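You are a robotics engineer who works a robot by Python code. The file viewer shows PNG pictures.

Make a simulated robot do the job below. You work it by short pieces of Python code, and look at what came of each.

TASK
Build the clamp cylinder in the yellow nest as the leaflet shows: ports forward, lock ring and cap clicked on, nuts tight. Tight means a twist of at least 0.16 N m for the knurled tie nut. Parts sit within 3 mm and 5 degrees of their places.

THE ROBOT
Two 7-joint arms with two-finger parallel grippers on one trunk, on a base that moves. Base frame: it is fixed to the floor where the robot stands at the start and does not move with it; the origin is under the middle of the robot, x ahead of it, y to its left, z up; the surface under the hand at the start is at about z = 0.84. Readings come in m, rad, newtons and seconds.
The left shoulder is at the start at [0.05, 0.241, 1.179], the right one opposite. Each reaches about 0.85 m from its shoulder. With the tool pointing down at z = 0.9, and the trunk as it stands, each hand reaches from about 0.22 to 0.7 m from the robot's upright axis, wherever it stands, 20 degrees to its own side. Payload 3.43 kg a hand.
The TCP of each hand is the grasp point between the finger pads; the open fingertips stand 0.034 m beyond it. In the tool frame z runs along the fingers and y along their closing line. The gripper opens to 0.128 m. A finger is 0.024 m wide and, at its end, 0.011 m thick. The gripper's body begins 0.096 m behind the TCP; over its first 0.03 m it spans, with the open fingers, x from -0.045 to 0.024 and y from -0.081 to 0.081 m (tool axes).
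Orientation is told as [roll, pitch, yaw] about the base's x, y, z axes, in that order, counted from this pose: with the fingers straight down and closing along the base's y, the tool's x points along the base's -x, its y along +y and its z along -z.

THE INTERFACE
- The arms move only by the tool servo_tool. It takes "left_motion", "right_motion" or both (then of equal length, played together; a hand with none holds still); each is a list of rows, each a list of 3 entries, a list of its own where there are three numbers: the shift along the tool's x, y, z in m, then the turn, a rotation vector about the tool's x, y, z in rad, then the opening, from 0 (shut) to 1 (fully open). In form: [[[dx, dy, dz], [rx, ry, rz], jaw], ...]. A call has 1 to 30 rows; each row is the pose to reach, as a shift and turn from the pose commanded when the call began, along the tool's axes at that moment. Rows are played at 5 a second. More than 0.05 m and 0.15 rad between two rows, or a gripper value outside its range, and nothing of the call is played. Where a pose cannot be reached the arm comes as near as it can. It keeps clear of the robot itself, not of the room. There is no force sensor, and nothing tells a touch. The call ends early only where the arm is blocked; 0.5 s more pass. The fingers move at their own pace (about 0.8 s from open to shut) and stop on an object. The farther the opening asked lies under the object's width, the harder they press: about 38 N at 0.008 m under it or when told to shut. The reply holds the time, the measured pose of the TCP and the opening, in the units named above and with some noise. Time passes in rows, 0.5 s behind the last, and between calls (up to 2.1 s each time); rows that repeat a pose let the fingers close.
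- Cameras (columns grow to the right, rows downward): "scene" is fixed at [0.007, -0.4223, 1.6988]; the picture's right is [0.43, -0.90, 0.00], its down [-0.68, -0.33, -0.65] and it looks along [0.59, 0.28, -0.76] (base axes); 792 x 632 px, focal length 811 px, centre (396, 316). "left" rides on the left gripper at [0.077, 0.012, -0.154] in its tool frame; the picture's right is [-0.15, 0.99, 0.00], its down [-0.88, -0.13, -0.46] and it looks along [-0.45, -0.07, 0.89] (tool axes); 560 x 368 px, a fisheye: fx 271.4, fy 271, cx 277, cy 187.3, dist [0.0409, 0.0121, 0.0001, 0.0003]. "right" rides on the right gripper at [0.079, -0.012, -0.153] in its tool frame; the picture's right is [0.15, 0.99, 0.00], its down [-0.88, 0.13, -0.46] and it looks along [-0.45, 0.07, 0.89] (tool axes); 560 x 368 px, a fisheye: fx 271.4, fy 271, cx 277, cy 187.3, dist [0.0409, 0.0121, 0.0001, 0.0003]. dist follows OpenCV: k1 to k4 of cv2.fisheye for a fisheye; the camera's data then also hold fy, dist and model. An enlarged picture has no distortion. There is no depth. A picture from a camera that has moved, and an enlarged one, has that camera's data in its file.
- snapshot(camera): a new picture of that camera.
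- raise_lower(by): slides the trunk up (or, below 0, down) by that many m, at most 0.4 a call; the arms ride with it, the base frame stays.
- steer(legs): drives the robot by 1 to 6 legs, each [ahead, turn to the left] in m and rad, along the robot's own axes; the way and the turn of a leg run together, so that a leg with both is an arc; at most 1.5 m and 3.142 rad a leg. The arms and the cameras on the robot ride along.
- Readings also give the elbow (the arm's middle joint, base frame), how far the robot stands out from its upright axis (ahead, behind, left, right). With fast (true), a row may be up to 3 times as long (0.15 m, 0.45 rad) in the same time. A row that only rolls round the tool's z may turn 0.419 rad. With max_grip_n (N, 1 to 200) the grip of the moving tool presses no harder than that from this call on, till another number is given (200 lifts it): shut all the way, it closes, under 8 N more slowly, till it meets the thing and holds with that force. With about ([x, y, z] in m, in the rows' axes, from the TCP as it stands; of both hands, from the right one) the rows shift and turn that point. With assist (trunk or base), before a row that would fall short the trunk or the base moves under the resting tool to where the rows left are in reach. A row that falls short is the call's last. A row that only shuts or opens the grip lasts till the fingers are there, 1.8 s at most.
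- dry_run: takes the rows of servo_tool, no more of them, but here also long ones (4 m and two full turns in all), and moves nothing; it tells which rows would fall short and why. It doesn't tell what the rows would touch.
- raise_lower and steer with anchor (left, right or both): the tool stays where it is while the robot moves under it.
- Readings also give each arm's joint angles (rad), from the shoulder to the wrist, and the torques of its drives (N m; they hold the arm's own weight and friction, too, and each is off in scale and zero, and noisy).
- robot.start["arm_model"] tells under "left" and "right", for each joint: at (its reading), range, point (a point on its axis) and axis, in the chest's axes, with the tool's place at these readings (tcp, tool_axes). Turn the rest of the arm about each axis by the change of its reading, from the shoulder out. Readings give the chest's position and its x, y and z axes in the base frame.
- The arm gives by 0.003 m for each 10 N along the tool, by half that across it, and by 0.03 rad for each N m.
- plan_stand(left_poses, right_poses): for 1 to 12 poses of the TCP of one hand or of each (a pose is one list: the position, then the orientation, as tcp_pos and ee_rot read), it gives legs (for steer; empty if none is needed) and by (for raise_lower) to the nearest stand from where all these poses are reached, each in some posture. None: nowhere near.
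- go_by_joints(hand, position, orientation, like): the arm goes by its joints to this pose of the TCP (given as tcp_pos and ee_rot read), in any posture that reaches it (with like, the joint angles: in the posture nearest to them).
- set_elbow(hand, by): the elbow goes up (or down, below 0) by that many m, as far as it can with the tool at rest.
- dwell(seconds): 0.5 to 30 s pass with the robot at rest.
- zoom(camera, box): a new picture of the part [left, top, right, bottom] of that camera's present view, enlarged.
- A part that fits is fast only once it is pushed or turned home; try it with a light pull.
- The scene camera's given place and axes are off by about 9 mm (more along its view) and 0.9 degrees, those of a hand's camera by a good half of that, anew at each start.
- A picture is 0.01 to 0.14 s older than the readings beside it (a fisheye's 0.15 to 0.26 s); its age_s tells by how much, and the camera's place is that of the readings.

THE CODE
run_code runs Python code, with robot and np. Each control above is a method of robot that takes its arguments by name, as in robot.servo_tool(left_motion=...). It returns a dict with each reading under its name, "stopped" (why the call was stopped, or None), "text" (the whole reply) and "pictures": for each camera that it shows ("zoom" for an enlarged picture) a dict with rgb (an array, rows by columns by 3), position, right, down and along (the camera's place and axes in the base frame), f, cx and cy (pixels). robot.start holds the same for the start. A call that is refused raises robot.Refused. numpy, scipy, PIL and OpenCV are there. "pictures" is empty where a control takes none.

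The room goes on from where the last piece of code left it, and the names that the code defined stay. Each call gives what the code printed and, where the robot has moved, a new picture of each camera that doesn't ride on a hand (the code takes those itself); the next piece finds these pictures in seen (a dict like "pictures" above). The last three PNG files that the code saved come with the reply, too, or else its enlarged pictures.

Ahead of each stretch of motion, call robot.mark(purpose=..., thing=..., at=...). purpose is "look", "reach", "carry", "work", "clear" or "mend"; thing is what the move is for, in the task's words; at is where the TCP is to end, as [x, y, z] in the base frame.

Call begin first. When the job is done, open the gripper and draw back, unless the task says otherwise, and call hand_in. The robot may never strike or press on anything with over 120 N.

Request:
begin()

```text
The code runs in /workdir/runs/start0.
t: 0.0
left_tcp_pos: [0.4343, 0.0753, 1.1363]
left_ee_rot: [-0.002, -0.001, 0.001]
left_opening: 0.1283
left_joint angles: [1.953, 0.393, -1.456, 1.562, -1.21, 1.824, -1.902]
left_joint torques: [12.74, -0.75, 6.62, -1.19, -0.08, 0.06, 0.19]
left_elbow: [0.3235, 0.3389, 1.2899]
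right_tcp_pos: [0.4042, -0.297, 1.1503]
right_ee_rot: [0.002, -0.001, -0.001]
right_opening: 0.128
right_joint angles: [-0.478, 2.271, 0.808, 1.78, -0.932, 1.62, -2.477]
right_joint torques: [9.44, 5.42, 4.87, -4.0, 0.03, -0.05, -0.05]
right_elbow: [0.1566, -0.4713, 1.3601]
trunk travel left (down, up): [-0.35, 0.051]
robot x, y, heading: [0.0003, -0.0019, -0.0]
stands out: [0.479, 0.28, 0.403, 0.543]
chest position: [-0.0001, -0.0001, 1.1783]
chest axes: [[1.0, 0.0, 0.0], [0.0, 1.0, 0.0], [0.0, 0.0, 1.0]]
at 0 s; pictures: scene
```

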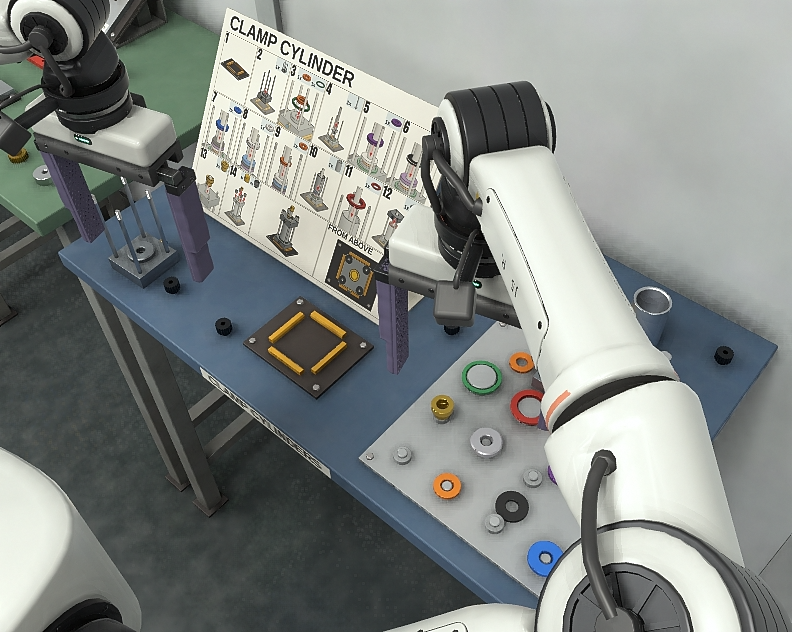

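```python
from PIL import Image
import cv2, json
def save(p,name,scale=1):
    im=Image.fromarray(p['rgb'])
    if scale!=1: im=im.resize((int(im.width*scale),int(im.height*scale)),Image.LANCZOS)
    im.save(name)
print(robot.start.keys())
print(robot.start['arm_model'])
r=robot.zoom(camera='scene',box=[180,0,460,320]); print(r['text']); save(r['pictures']['zoom'],'z0.png')
L=robot.snapshot(camera='left'); R=robot.snapshot(camera='right')
print(L['text']); print({k:v for k,v in L['pictures']['left'].items() if k!='rgb'})
save(L['pictures']['left'],'l.png',2); save(R['pictures']['right'],'r.png',2)
```

```text
dict_keys(['stopped', 'text', 't', 'left_tcp_pos', 'left_ee_rot', 'left_opening', 'left_joint angles', 'left_joint torques', 'left_elbow', 'right_tcp_pos', 'right_ee_rot', 'right_opening', 'right_joint angles', 'right_joint torques', 'right_elbow', 'trunk travel left (down, up)', 'robot x, y, heading', 'stands out', 'chest position', 'chest axes', 'pictures', 'arm_model'])
{'left': {'at': [1.95267, 0.3927, -1.45648, 1.56259, -1.20916, 1.82317, -1.90311], 'range': [[-1.15192, 2.96706], [-0.40143, 2.56563], [-2.56563, 2.56563], [0.03491, 2.51327], [-2.86234, 2.86234], [-2.00713, 2.00713], [-3.00197, 3.00197]], 'point': [[0.05, 0.1767, 0.0], [0.05, 0.2411, 0.0], [0.1297, 0.2767, 0.032], [0.322, 0.3414, 0.1117], [0.3695, 0.2614, 0.1426], [0.4342, 0.0748, 0.1937], [0.4342, 0.0748, 0.1387]], 'axis': [[0.0, -1.0, 0.0], [-0.3727, 0.0, 0.9279], [-0.8573, -0.3826, -0.3444], [0.4108, -0.1055, -0.9056], [-0.3172, 0.9147, -0.2504], [0.9448, 0.3276, -0.0002], [0.0, 0.0007, 1.0]], 'slides': [False, False, False, False, False, False, False], 'tcp': [0.4342, 0.0746, -0.0423], 'tool_axes': [[-1.0, -0.0015, 0.0], [-0.0015, 1.0, -0.0007], [0.0, -0.0007, -1.0]]}, 'right': {'at': [-0.47874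, 2.27032, 0.80879, 1.78111, -0.93148, 1.62036, -2.47627], 'range': [[-1.15192, 2.96706], [-0.40143, 2.56563], [-2.56563, 2.56563], [0.03491, 2.51327], [-2.86234, 2.86234], [-2.00713, 2.00713], [-3.00197, 3.00197]], 'point': [[0.05, -0.1768, 0.0], [0.05, -0.2412, 0.0], [0.0776, -0.3123, 0.0531], [0.1593, -0.469, 0.1806], [0.2443, -0.423, 0.1973], [0.4047, -0.2975, 0.2076], [0.4047, -0.2974, 0.1526]], 'axis': [[0.0, -1.0, 0.0], [-0.8876, 0.0, 0.4607], [0.2966, -0.7652, 0.5714], [-0.3988, 0.4444, 0.8021], [0.7867, 0.6153, 0.0502], [-0.6161, 0.7877, 0.0011], [-0.0002, 0.0012, -1.0]], 'slides': [False, False, False, False, False, False, False], 'tcp': [0.4047, -0.2972, -0.0284], 'tool_axes': [[-1.0, 0.0015, 0.0002], [0.0015, 1.0, 0.0012], [-0.0002, 0.0012, -1.0]]}}
1.98 times; it has an f, cx and cy of its own
taken
{'position': array([0.3548, 0.0861, 1.2897]), 'right': array([ 1.427e-01,  9.897e-01, -6.000e-04]), 'down': array([ 0.8809, -0.1268,  0.456 ]), 'along': array([ 0.4512, -0.0656, -0.89  ]), 'f': 271.4, 'cx': 277.0, 'cy': 187.3, 'fy': 271.0, 'dist': array([0.0409, 0.0121, 0.0001, 0.0003]), 'model': 'fisheye', 'age_s': 0.227}
at 0 s; pictures: z0.png, l.png, r.png
```

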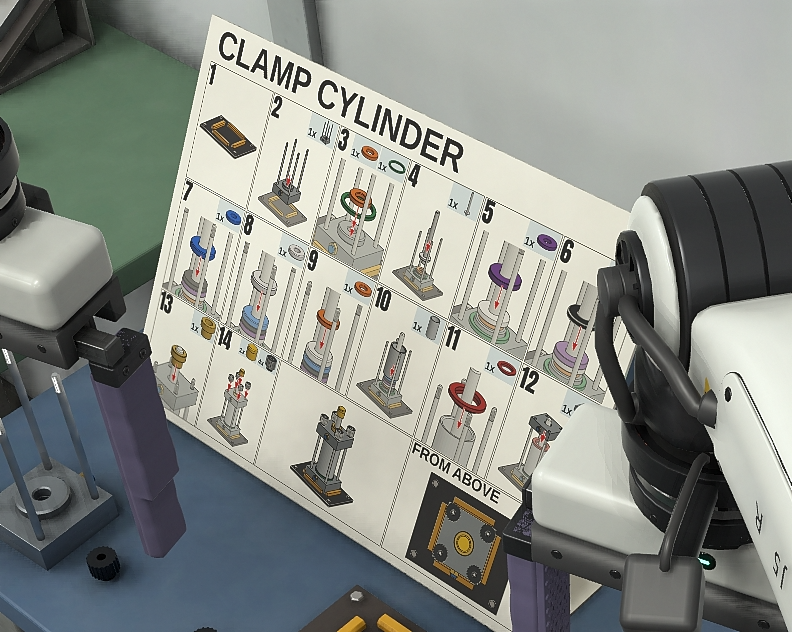

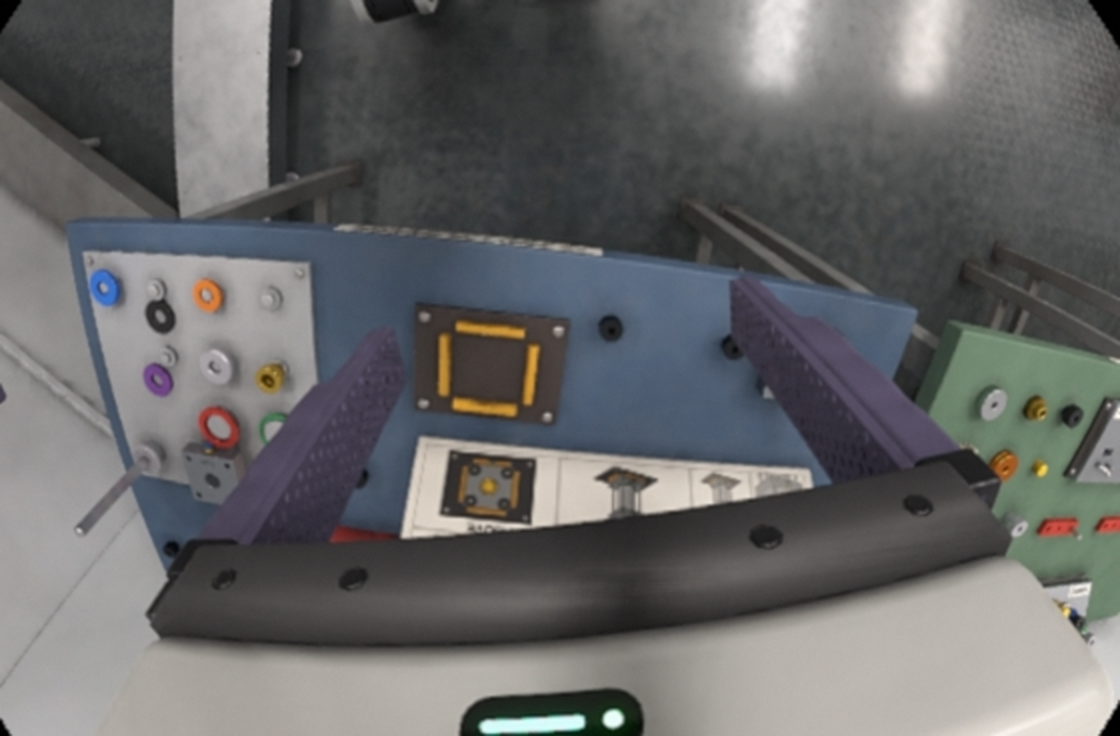

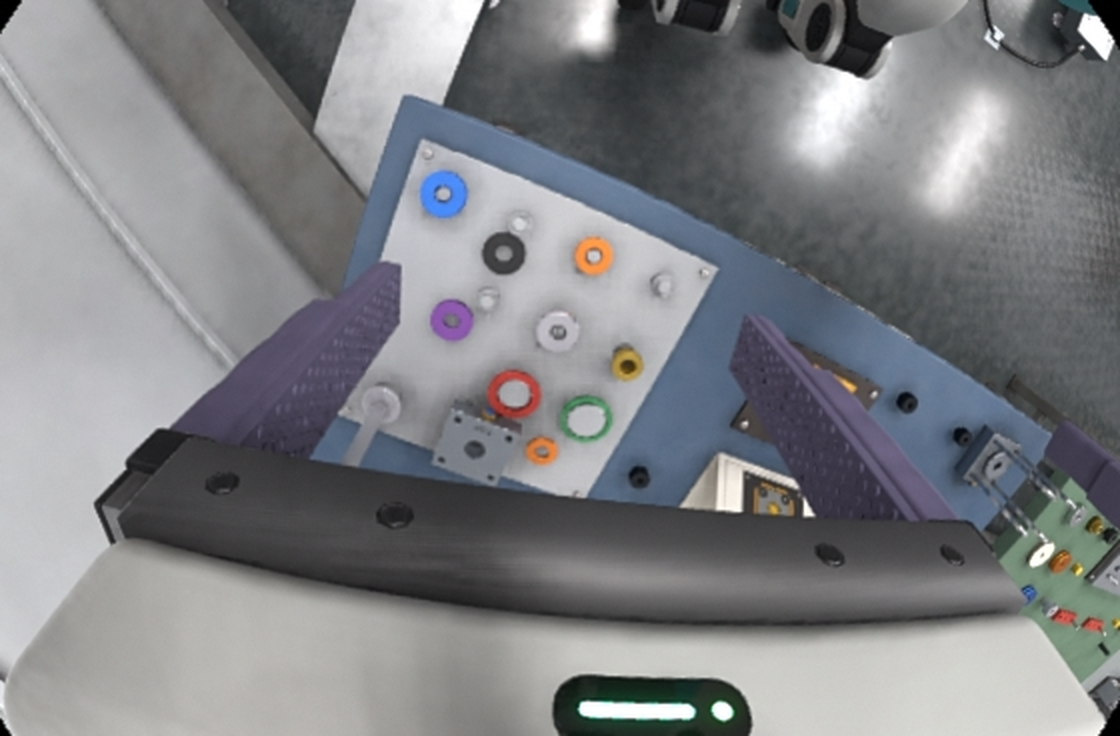

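```python
def zoom(cam,box,name):
    r=robot.zoom(camera=cam,box=box); p=r['pictures']['zoom']; save(p,name); return p
zoom('scene',[205,30,335,135],'z0.png')
zoom('scene',[310,70,445,205],'z1.png')
zoom('scene',[195,95,325,225],'z2.png')
```

```text
at 0 s; pictures: z0.png, z1.png, z2.png
```

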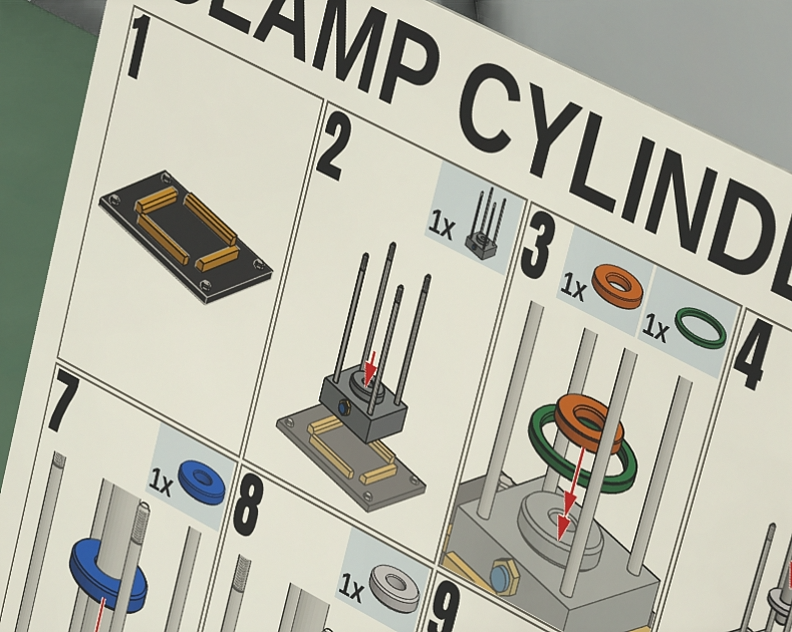

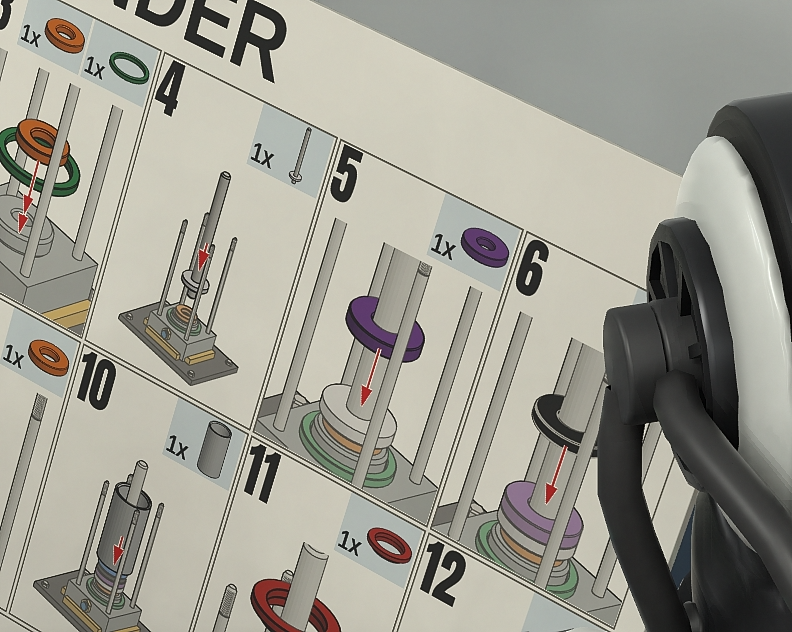

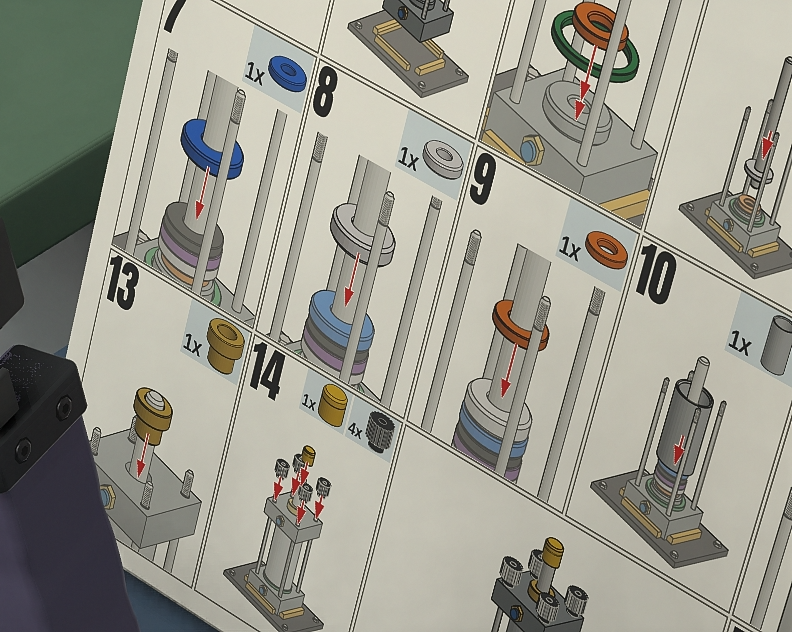

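```python
zoom('scene',[185,160,315,265],'z0.png')
zoom('scene',[295,150,425,255],'z1.png')
zoom('scene',[280,210,410,315],'z2.png')
```

```text
at 0 s; pictures: z0.png, z1.png, z2.png
```

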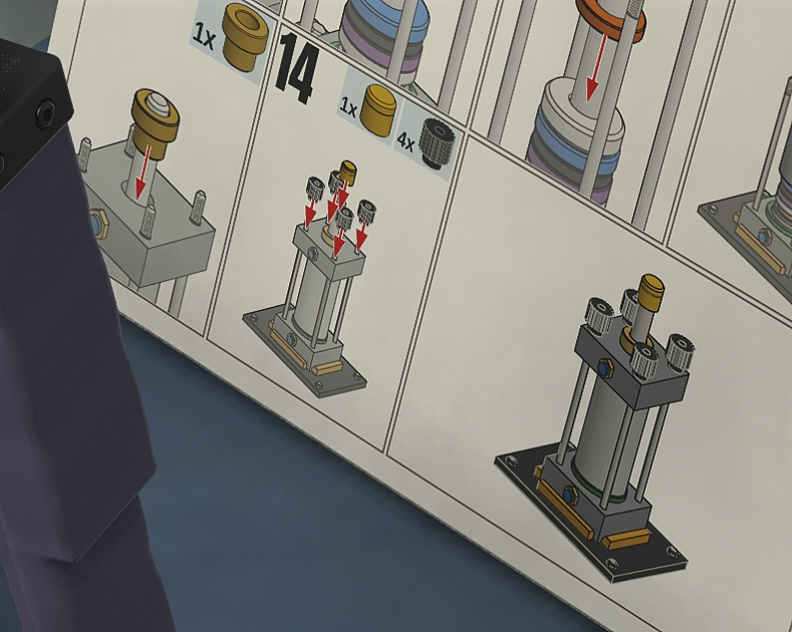

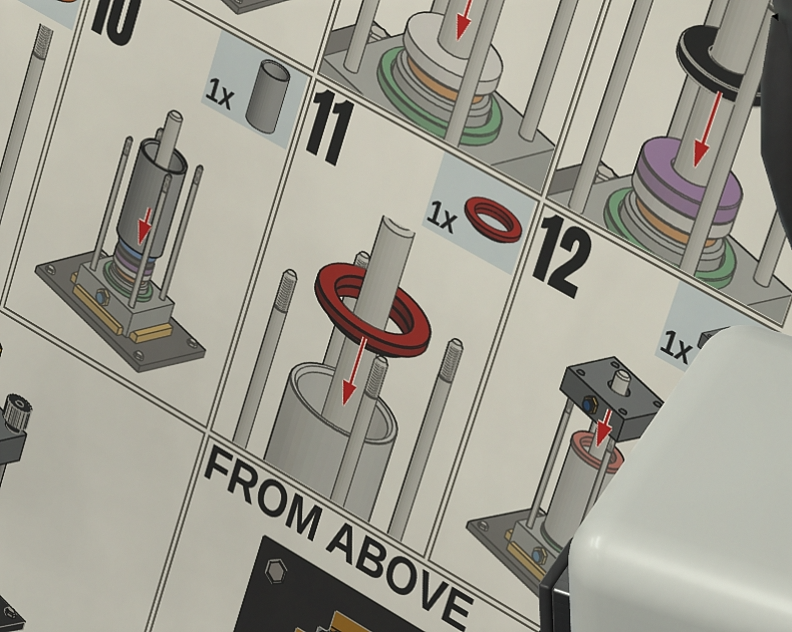

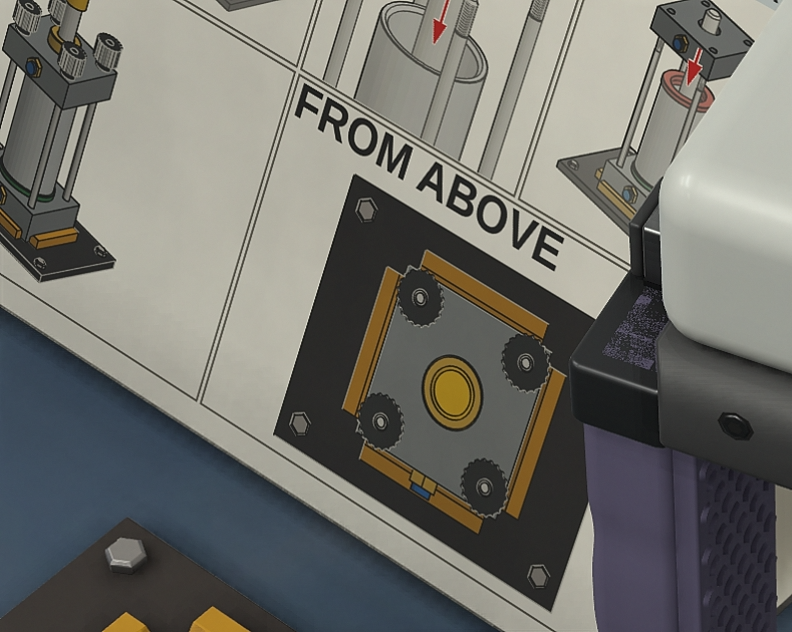

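```python
zoom('scene',[70,170,230,300],'z0.png')
zoom('scene',[420,340,580,470],'z1.png')
zoom('scene',[420,450,580,580],'z2.png')
```

```text
at 0 s; pictures: z0.png, z1.png, z2.png
```

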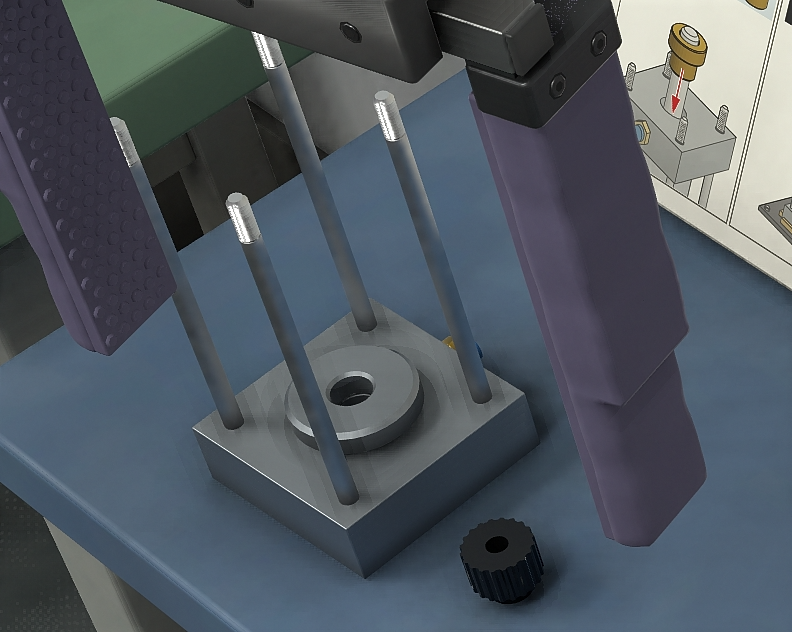

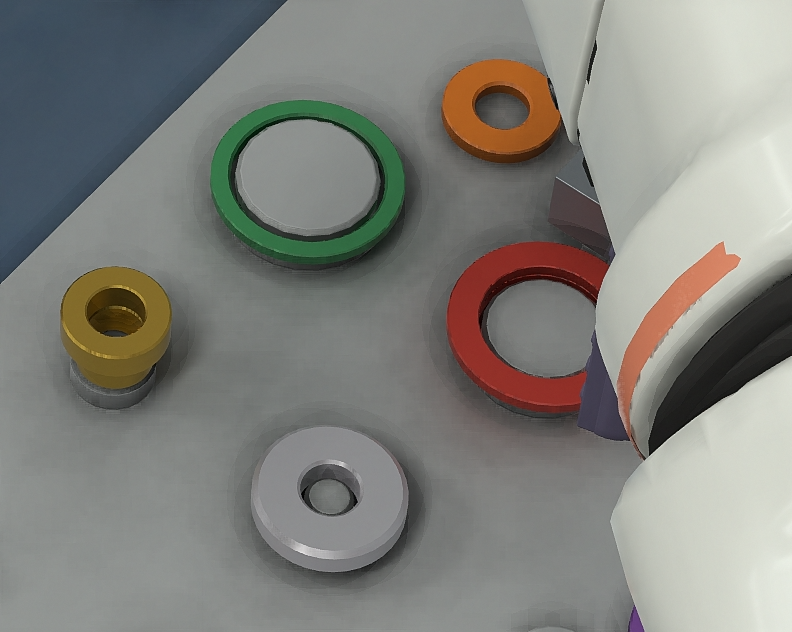

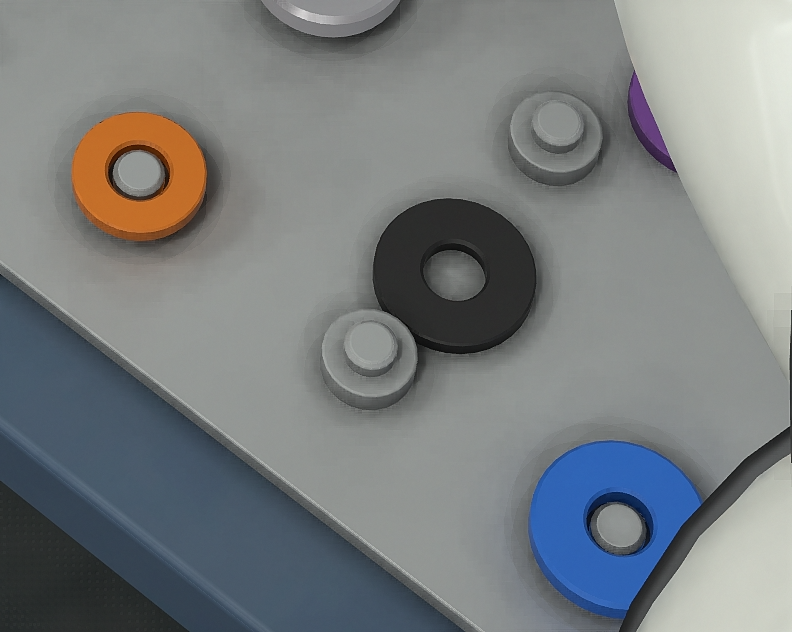

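```python
p=zoom('right',[160,130,340,260],'z0.png'); print({k:v for k,v in p.items() if k!='rgb'})
zoom('right',[200,60,370,190],'z1.png')
zoom('left',[20,110,200,290],'z2.png')
```

```text
{'position': array([ 0.3267, -0.3067,  1.305 ]), 'right': array([-0.1449,  0.9894,  0.001 ]), 'down': array([0.8808, 0.1285, 0.4556]), 'along': array([ 0.4506,  0.067 , -0.8902]), 'f': 792.1, 'cx': 369.1, 'cy': 254.6, 'age_s': 0.189}
at 0 s; pictures: z0.png, z1.png, z2.png
```

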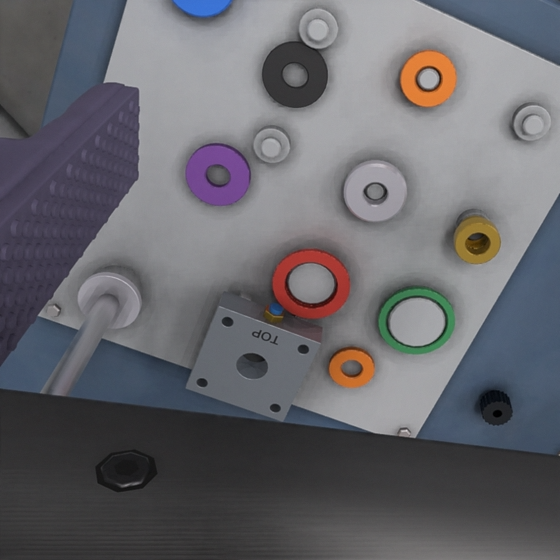

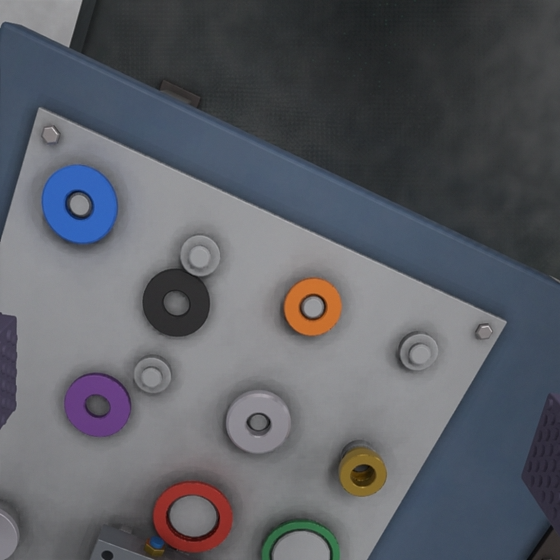

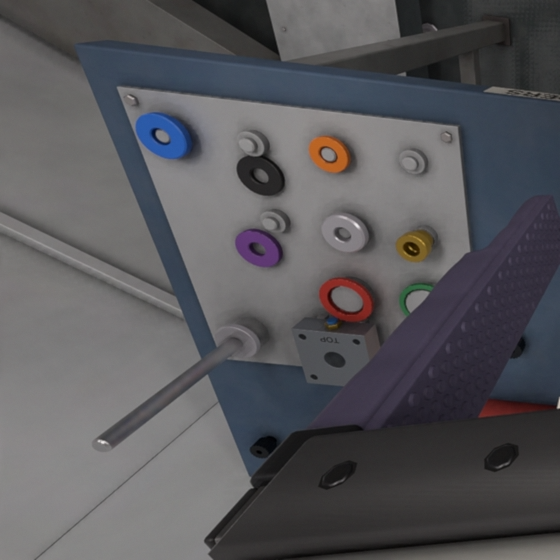

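```python
from scipy.spatial.transform import Rotation as Rot
from scipy.optimize import least_squares
np.set_printoptions(precision=4,suppress=True,linewidth=160)
def axes(p):
    M=np.array([p['right'],p['down'],p['along']],float).T
    U,S,Vt=np.linalg.svd(M); return U@Vt
def ray(p,u,v):
    x=(u-p['cx'])/p['f']; y=(v-p['cy'])/p.get('fy',p['f'])
    if p.get('model')=='fisheye':
        xy=cv2.fisheye.undistortPoints(np.array([[[x,y]]],float),np.eye(3),np.array(p['dist'],float))[0,0]; x,y=xy
    d=axes(p)@np.array([x,y,1.]); return d/np.linalg.norm(d)
def onz(p,u,v,z):
    d=ray(p,u,v); o=np.array(p['position']); return o+d*(z-o[2])/d[2]
def proj(p,X):
    X=np.atleast_2d(X); c=(X-np.array(p['position']))@axes(p)
    if p.get('model')=='fisheye':
        r=np.hypot(c[:,0],c[:,1]); th=np.arctan2(r,c[:,2]); k=p['dist']
        td=th*(1+k[0]*th**2+k[1]*th**4+k[2]*th**6+k[3]*th**8); s=td/np.maximum(r,1e-9)
        x=c[:,0]*s; y=c[:,1]*s
    else: x=c[:,0]/c[:,2]; y=c[:,1]/c[:,2]
    return np.stack([p['cx']+p['f']*x,p['cy']+p.get('fy',p['f'])*y],1)
def tri(obs):
    A=np.zeros((3,3)); b=np.zeros(3)
    for p,u,v in obs:
        d=ray(p,u,v); P=np.eye(3)-np.outer(d,d); A+=P; b+=P@np.array(p['position'])
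    X=np.linalg.solve(A,b)
    return X,[float(np.linalg.norm(np.cross(X-p['position'],ray(p,u,v)))) for p,u,v in obs]
def ortho(p,x0,x1,y0,y1,z,res=0.001):
    xs=np.arange(x1,x0,-res); ys=np.arange(y1,y0,-res)
    Xg,Yg=np.meshgrid(xs,ys,indexing='ij'); P=np.stack([Xg.ravel(),Yg.ravel(),np.full(Xg.size,z)],1)
    uv=proj(p,P).reshape(len(xs),len(ys),2).astype(np.float32)
    return cv2.remap(p['rgb'],uv[...,0],uv[...,1],cv2.INTER_CUBIC)
S0=robot.start['pictures']['scene']
L0=L['pictures']['left']; R0=R['pictures']['right']
ims=[ortho(p,0.15,0.85,-0.6,0.6,0.84,0.001) for p in (S0,L0,R0)]
Image.fromarray(ims[0]).save('o0.png')
zoom('scene',[600,240,792,400],'z0.png')
zoom('scene',[230,280,390,410],'z1.png')
```

```text
at 0 s; pictures: o0.png, z0.png, z1.png
```

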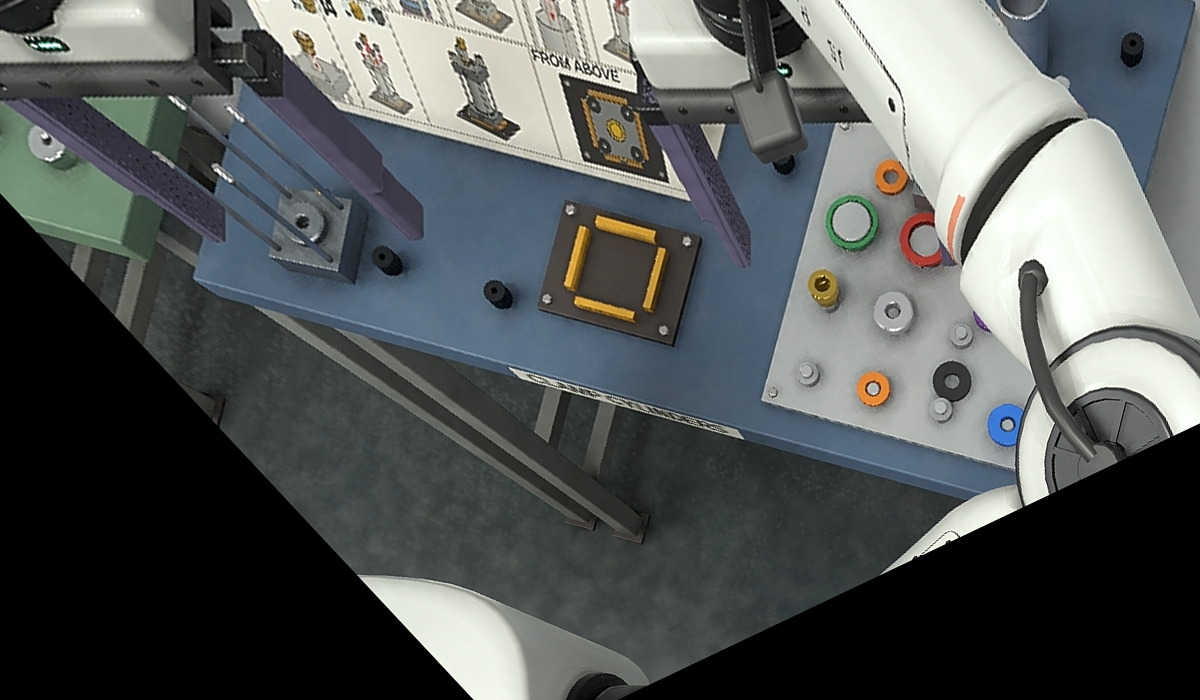

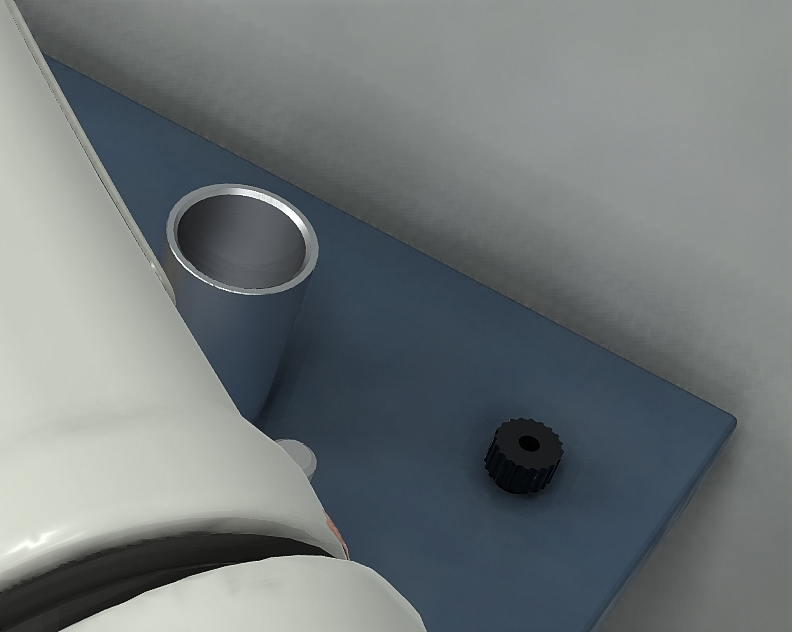

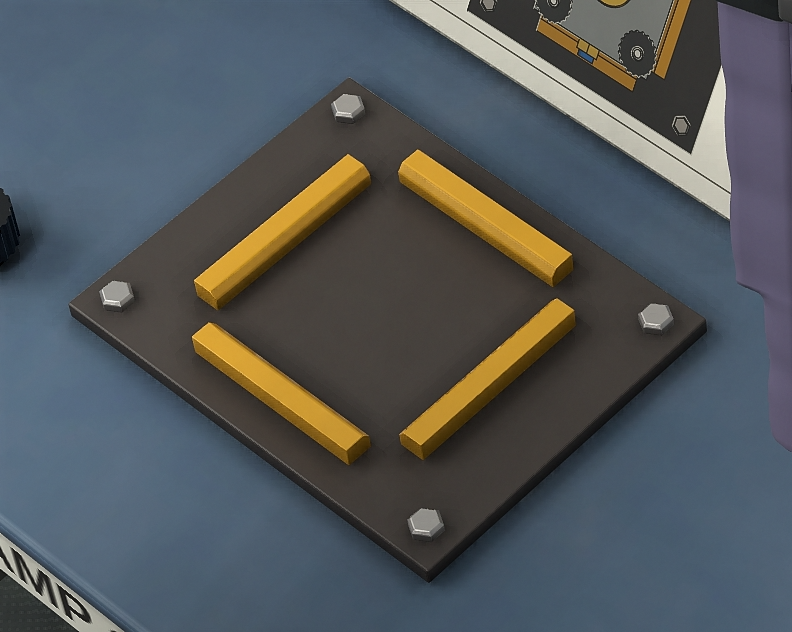

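```python
ims=[ortho(p,-0.5,1.3,-1.3,1.0,0.0,0.003) for p in (L0,R0)]
Image.fromarray(np.hstack(ims)).save('o0.png')
zoom('left',[130,200,260,300],'z0.png')
zoom('right',[270,0,500,130],'z1.png')
```

```text
at 0 s; pictures: o0.png, z0.png, z1.png
```

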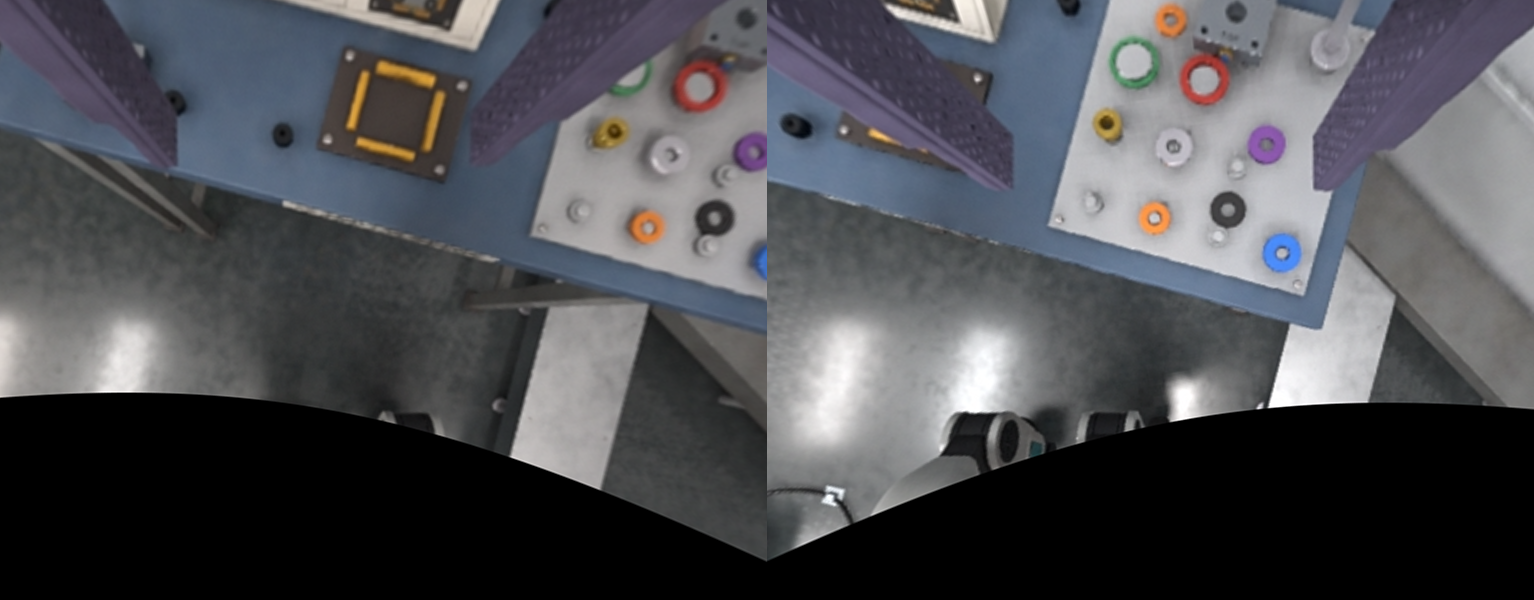

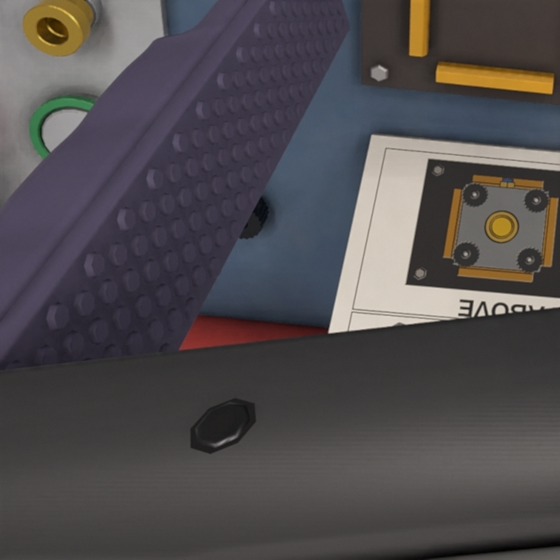

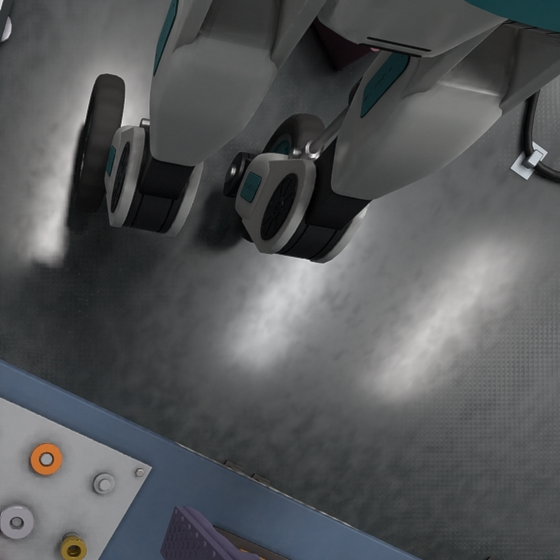

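```python
for i in range(5):
    r=robot.snapshot(camera='left'); p=r['pictures']['left']; print(r.keys() if i==0 else '', p['position'],p['right'],p['along'],p['age_s'])
for i in range(3):
    r=robot.zoom(camera='right',box=[200,60,370,190]); p=r['pictures']['zoom']; print(p['position'],p['right'],p['along'],p['f'],p['cx'],p['cy'],p['rgb'].shape)
for i in range(2):
    r=robot.zoom(camera='scene',box=[230,280,390,410]); p=r['pictures']['zoom']; print(p['position'],p['right'],p['along'],p['f'],p['cx'],p['cy'],p['rgb'].shape)
print({k:v for k,v in S0.items() if k!='rgb'})
print({k:v for k,v in robot.start.items() if k not in('pictures','arm_model','text')})
print([m for m in dir(robot) if not m.startswith('_')])
```

```text
dict_keys(['stopped', 'text', 'taken', 'pictures']) [0.3548 0.0861 1.2897] [ 0.1427  0.9897 -0.0006] [ 0.4512 -0.0656 -0.89  ] 0.227
 [0.3548 0.0861 1.2897] [ 0.1427  0.9897 -0.0006] [ 0.4512 -0.0656 -0.89  ] 0.227
 [0.3548 0.0861 1.2897] [ 0.1427  0.9897 -0.0006] [ 0.4512 -0.0656 -0.89  ] 0.227
 [0.3548 0.0861 1.2897] [ 0.1427  0.9897 -0.0006] [ 0.4512 -0.0656 -0.89  ] 0.227
 [0.3548 0.0861 1.2897] [ 0.1427  0.9897 -0.0006] [ 0.4512 -0.0656 -0.89  ] 0.227
[ 0.3267 -0.3067  1.305 ] [-0.1449  0.9894  0.001 ] [ 0.4506  0.067  -0.8902] 809.8 251.9 486.6 (560, 560, 3)
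[ 0.3267 -0.3067  1.305 ] [-0.1449  0.9894  0.001 ] [ 0.4506  0.067  -0.8902] 809.8 251.9 486.6 (560, 560, 3)
[ 0.3267 -0.3067  1.305 ] [-0.1449  0.9894  0.001 ] [ 0.4506  0.067  -0.8902] 809.8 251.9 486.6 (560, 560, 3)
[ 0.007  -0.4223  1.6988] [ 0.4289 -0.9034  0.    ] [ 0.5893  0.2797 -0.758 ] 3944.8 814.1 175.0 (632, 792, 3)
[ 0.007  -0.4223  1.6988] [ 0.4289 -0.9034  0.    ] [ 0.5893  0.2797 -0.758 ] 3944.8 814.1 175.0 (632, 792, 3)
{'position': array([ 0.007 , -0.4223,  1.6988]), 'right': array([ 0.4289, -0.9034,  0.    ]), 'down': array([-0.6847, -0.3251, -0.6523]), 'along': array([ 0.5893,  0.2797, -0.758 ]), 'f': 811.4, 'cx': 396.0, 'cy': 316.0, 'age_s': 0.047}
{'stopped': None, 't': 0.0, 'left_tcp_pos': [0.4343, 0.0753, 1.1363], 'left_ee_rot': [-0.002, -0.001, 0.001], 'left_opening': 0.1283, 'left_joint angles': [1.953, 0.393, -1.456, 1.562, -1.21, 1.824, -1.902], 'left_joint torques': [12.74, -0.75, 6.62, -1.19, -0.08, 0.06, 0.19], 'left_elbow': [0.3235, 0.3389, 1.2899], 'right_tcp_pos': [0.4042, -0.297, 1.1503], 'right_ee_rot': [0.002, -0.001, -0.001], 'right_opening': 0.128, 'right_joint angles': [-0.478, 2.271, 0.808, 1.78, -0.932, 1.62, -2.477], 'right_joint torques': [9.44, 5.42, 4.87, -4.0, 0.03, -0.05, -0.05], 'right_elbow': [0.1566, -0.4713, 1.3601], 'trunk travel left (down, up)': [-0.35, 0.051], 'robot x, y, heading': [0.0003, -0.0019, -0.0], 'stands out': [0.479, 0.28, 0.403, 0.543], 'chest position': [-0.0001, -0.0001, 1.1783], 'chest axes': [[1.0, 0.0, 0.0], [0.0, 1.0, 0.0], [0.0, 0.0, 1.0]]}
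['Refused', 'start']
at 0 s; pictures: 028_zoom.png, 029_zoom.png, 030_zoom.png
```

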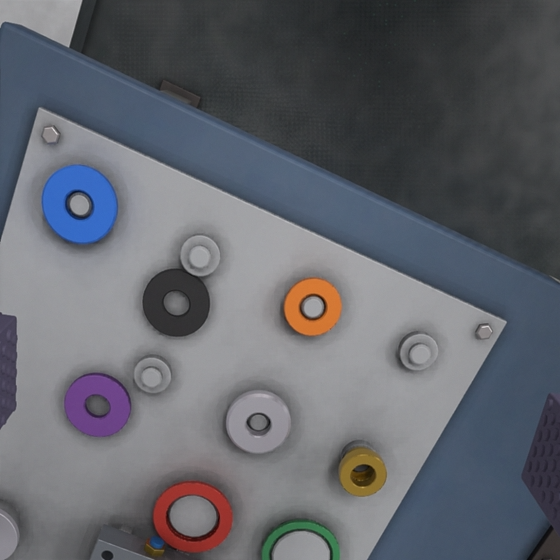

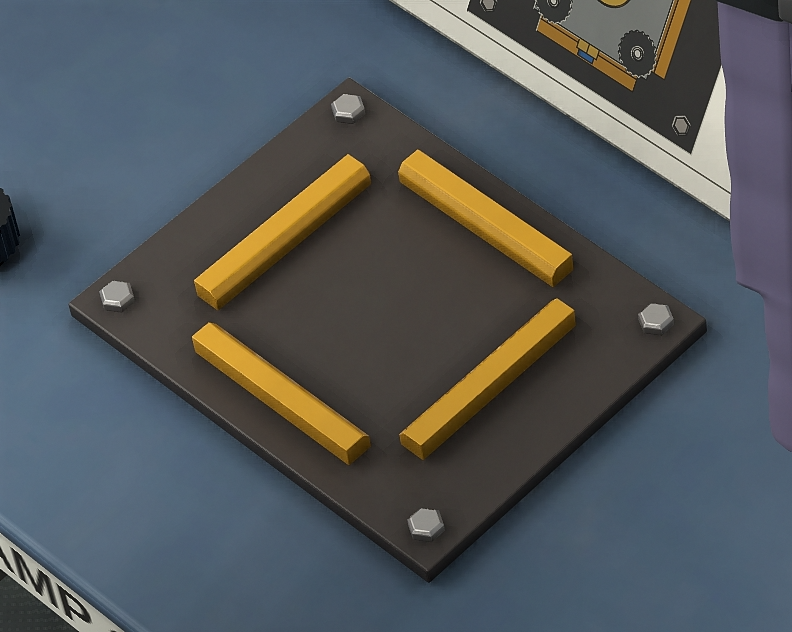

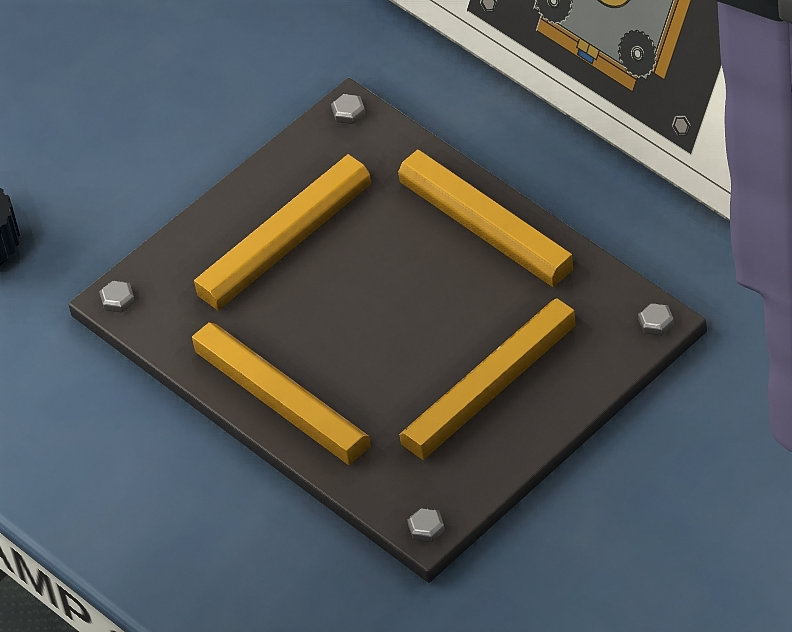

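```python
from scipy import ndimage as ndi
FULL={'scene':S0,'left':L0,'right':R0}
def snap(cam):
    p=robot.snapshot(camera=cam)['pictures'][cam]; p['cam']=cam; FULL[cam]=p; return p
def zat(cam,X,size=None,mag=6):
    """enlarged picture around world point X; size = width in m"""
    P=FULL[cam]; uv=proj(P,X)[0]; H,W=P['rgb'].shape[:2]
    if size is not None:
        d=np.linalg.norm(np.array(X)-P['position']); w=size/d*P['f']
    else: w=W/mag
    h=w*(H/W if cam=='scene' else 1)
    l=np.clip(uv[0]-w/2,0,W-w); t=np.clip(uv[1]-h/2,0,H-h)
    p=robot.zoom(camera=cam,box=[int(round(l)),int(round(t)),int(round(l+w)),int(round(t+h))])['pictures']['zoom']; p['cam']=cam
    return p
def patch(p,X,half=0.03,res=0.0002):
    return ortho(p,X[0]-half,X[0]+half-1e-9,X[1]-half,X[1]+half-1e-9,X[2],res)
def mosaic(ims,nc,name):
    h=max(i.shape[0] for i in ims); w=max(i.shape[1] for i in ims); nr=-(-len(ims)//nc)
    M=np.zeros((nr*h,nc*w,3),np.uint8)
    for k,i in enumerate(ims): M[(k//nc)*h:(k//nc)*h+i.shape[0],(k%nc)*w:(k%nc)*w+i.shape[1]]=i
    Image.fromarray(M).save(name)
# rough features from the full pictures (scene px, left px, right px)
F={'nFL':((249,342),(279.5,162),(437.5,197)),'nFR':((316,386),(212,158),None),'nBR':((362,344),(211.5,202),(372,212)),'nBL':((300,301),(273.5,208),None),
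   'tFL':((370,457),(150,136.5),(352,136)),'peg1':((402,453),(135.5,149.5),(331,143)),'peg2':((495,521),(77.5,144.5),(259.5,111.5)),'peg3':((533,475),(84,178),(244,149)),
   'orA':((447,485),(104,148),(297,128)),'blue':((545,557),(52.5,144),(221.5,97)),'silver':((486,439),(108,183.5),(279,165.5)),'green':((482,376),None,(293,209)),
   'red':((529,406),(109.5,213.5),(257,197)),'bush':((443,403),(135,190),(314,182)),'orB':((521,361),None,(271,225.5)),'black':((512,505),(80,158),(252,126.5)),'purple':(None,(79,190),(226,160.5)),
   'tFR':(None,(45.5,130.5),(214,76.5)),'tBL':((502,324),None,(288,247))}
X0={}
for k,v in F.items():
    X,e=tri([(p,*uv) for p,uv in zip((S0,L0,R0),v) if uv]); X0[k]=X; print(k,X,np.round(e,4))
```

```text
nFL [0.5318 0.0599 0.8535] [0.0138 0.0064 0.0081]
nFR [ 0.5169 -0.0594  0.8341] [0.0075 0.0075]
nBR [ 0.5935 -0.0783  0.8491] [0.0141 0.0035 0.0111]
nBL [0.6435 0.0366 0.8256] [0.0072 0.0072]
tFL [ 0.4462 -0.1631  0.8442] [0.0146 0.0036 0.0121]
peg1 [ 0.4643 -0.1984  0.8486] [0.0139 0.0033 0.0113]
peg2 [ 0.4284 -0.3315  0.8471] [0.0145 0.0027 0.0122]
peg3 [ 0.5022 -0.3513  0.8446] [0.0155 0.0024 0.0133]
orA [ 0.4466 -0.2645  0.8515] [0.014  0.0023 0.0123]
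blue [ 0.4112 -0.3978  0.8493] [0.0132 0.0016 0.012 ]
silver [ 0.52   -0.2844  0.8548] [0.0146 0.0023 0.0125]
green [ 0.5375 -0.264   0.961 ] [0.0126 0.0126]
red [ 0.591  -0.3163  0.8515] [0.0131 0.0022 0.0115]
bush [ 0.538  -0.2182  0.8668] [0.0156 0.0028 0.0132]
orB [ 0.6931 -0.276   0.7999] [0.0131 0.0131]
black [ 0.4577 -0.3417  0.8428] [0.0145 0.0022 0.0125]
purple [ 0.5202 -0.3725  0.8487] [0.0031 0.0031]
tFR [ 0.3745 -0.4063  0.8442] [0.0048 0.0048]
tBL [ 0.9568 -0.1795  0.5464] [0.0111 0.0111]
at 0 s; pictures: none, as the robot has not moved
```

```python
def zpx(cam,u,v,w=None):
    P=FULL[cam]; H,W=P['rgb'].shape[:2]
    if w is None: w=W/6 if cam=='scene' else 80
    h=w*(H/W if cam=='scene' else 1)
    l=np.clip(u-w/2,0,W-w); t=np.clip(v-h/2,0,H-h)
    p=robot.zoom(camera=cam,box=[int(round(l)),int(round(t)),int(round(l+w)),int(round(t+h))])['pictures']['zoom']; p['cam']=cam
    return p
Z0={}
ims=[]
for k,v in F.items():
    for cam,uv in zip(('scene','left','right'),v):
        if uv is None: ims.append(np.zeros((200,200,3),np.uint8)); continue
        p=zpx(cam,*uv); X=onz(FULL[cam],*uv,0.85); Z0[k,cam]=(p,X)
        im=patch(p,X,0.03,0.0003).copy()[:200,:200]; cv2.putText(im,k+cam[0],(2,14),0,0.5,(255,255,0),1); ims.append(im)
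mosaic(ims[:30],6,'m0.png'); mosaic(ims[30:],6,'m1.png')
```

```text
at 0 s; pictures: m0.png, m1.png
```

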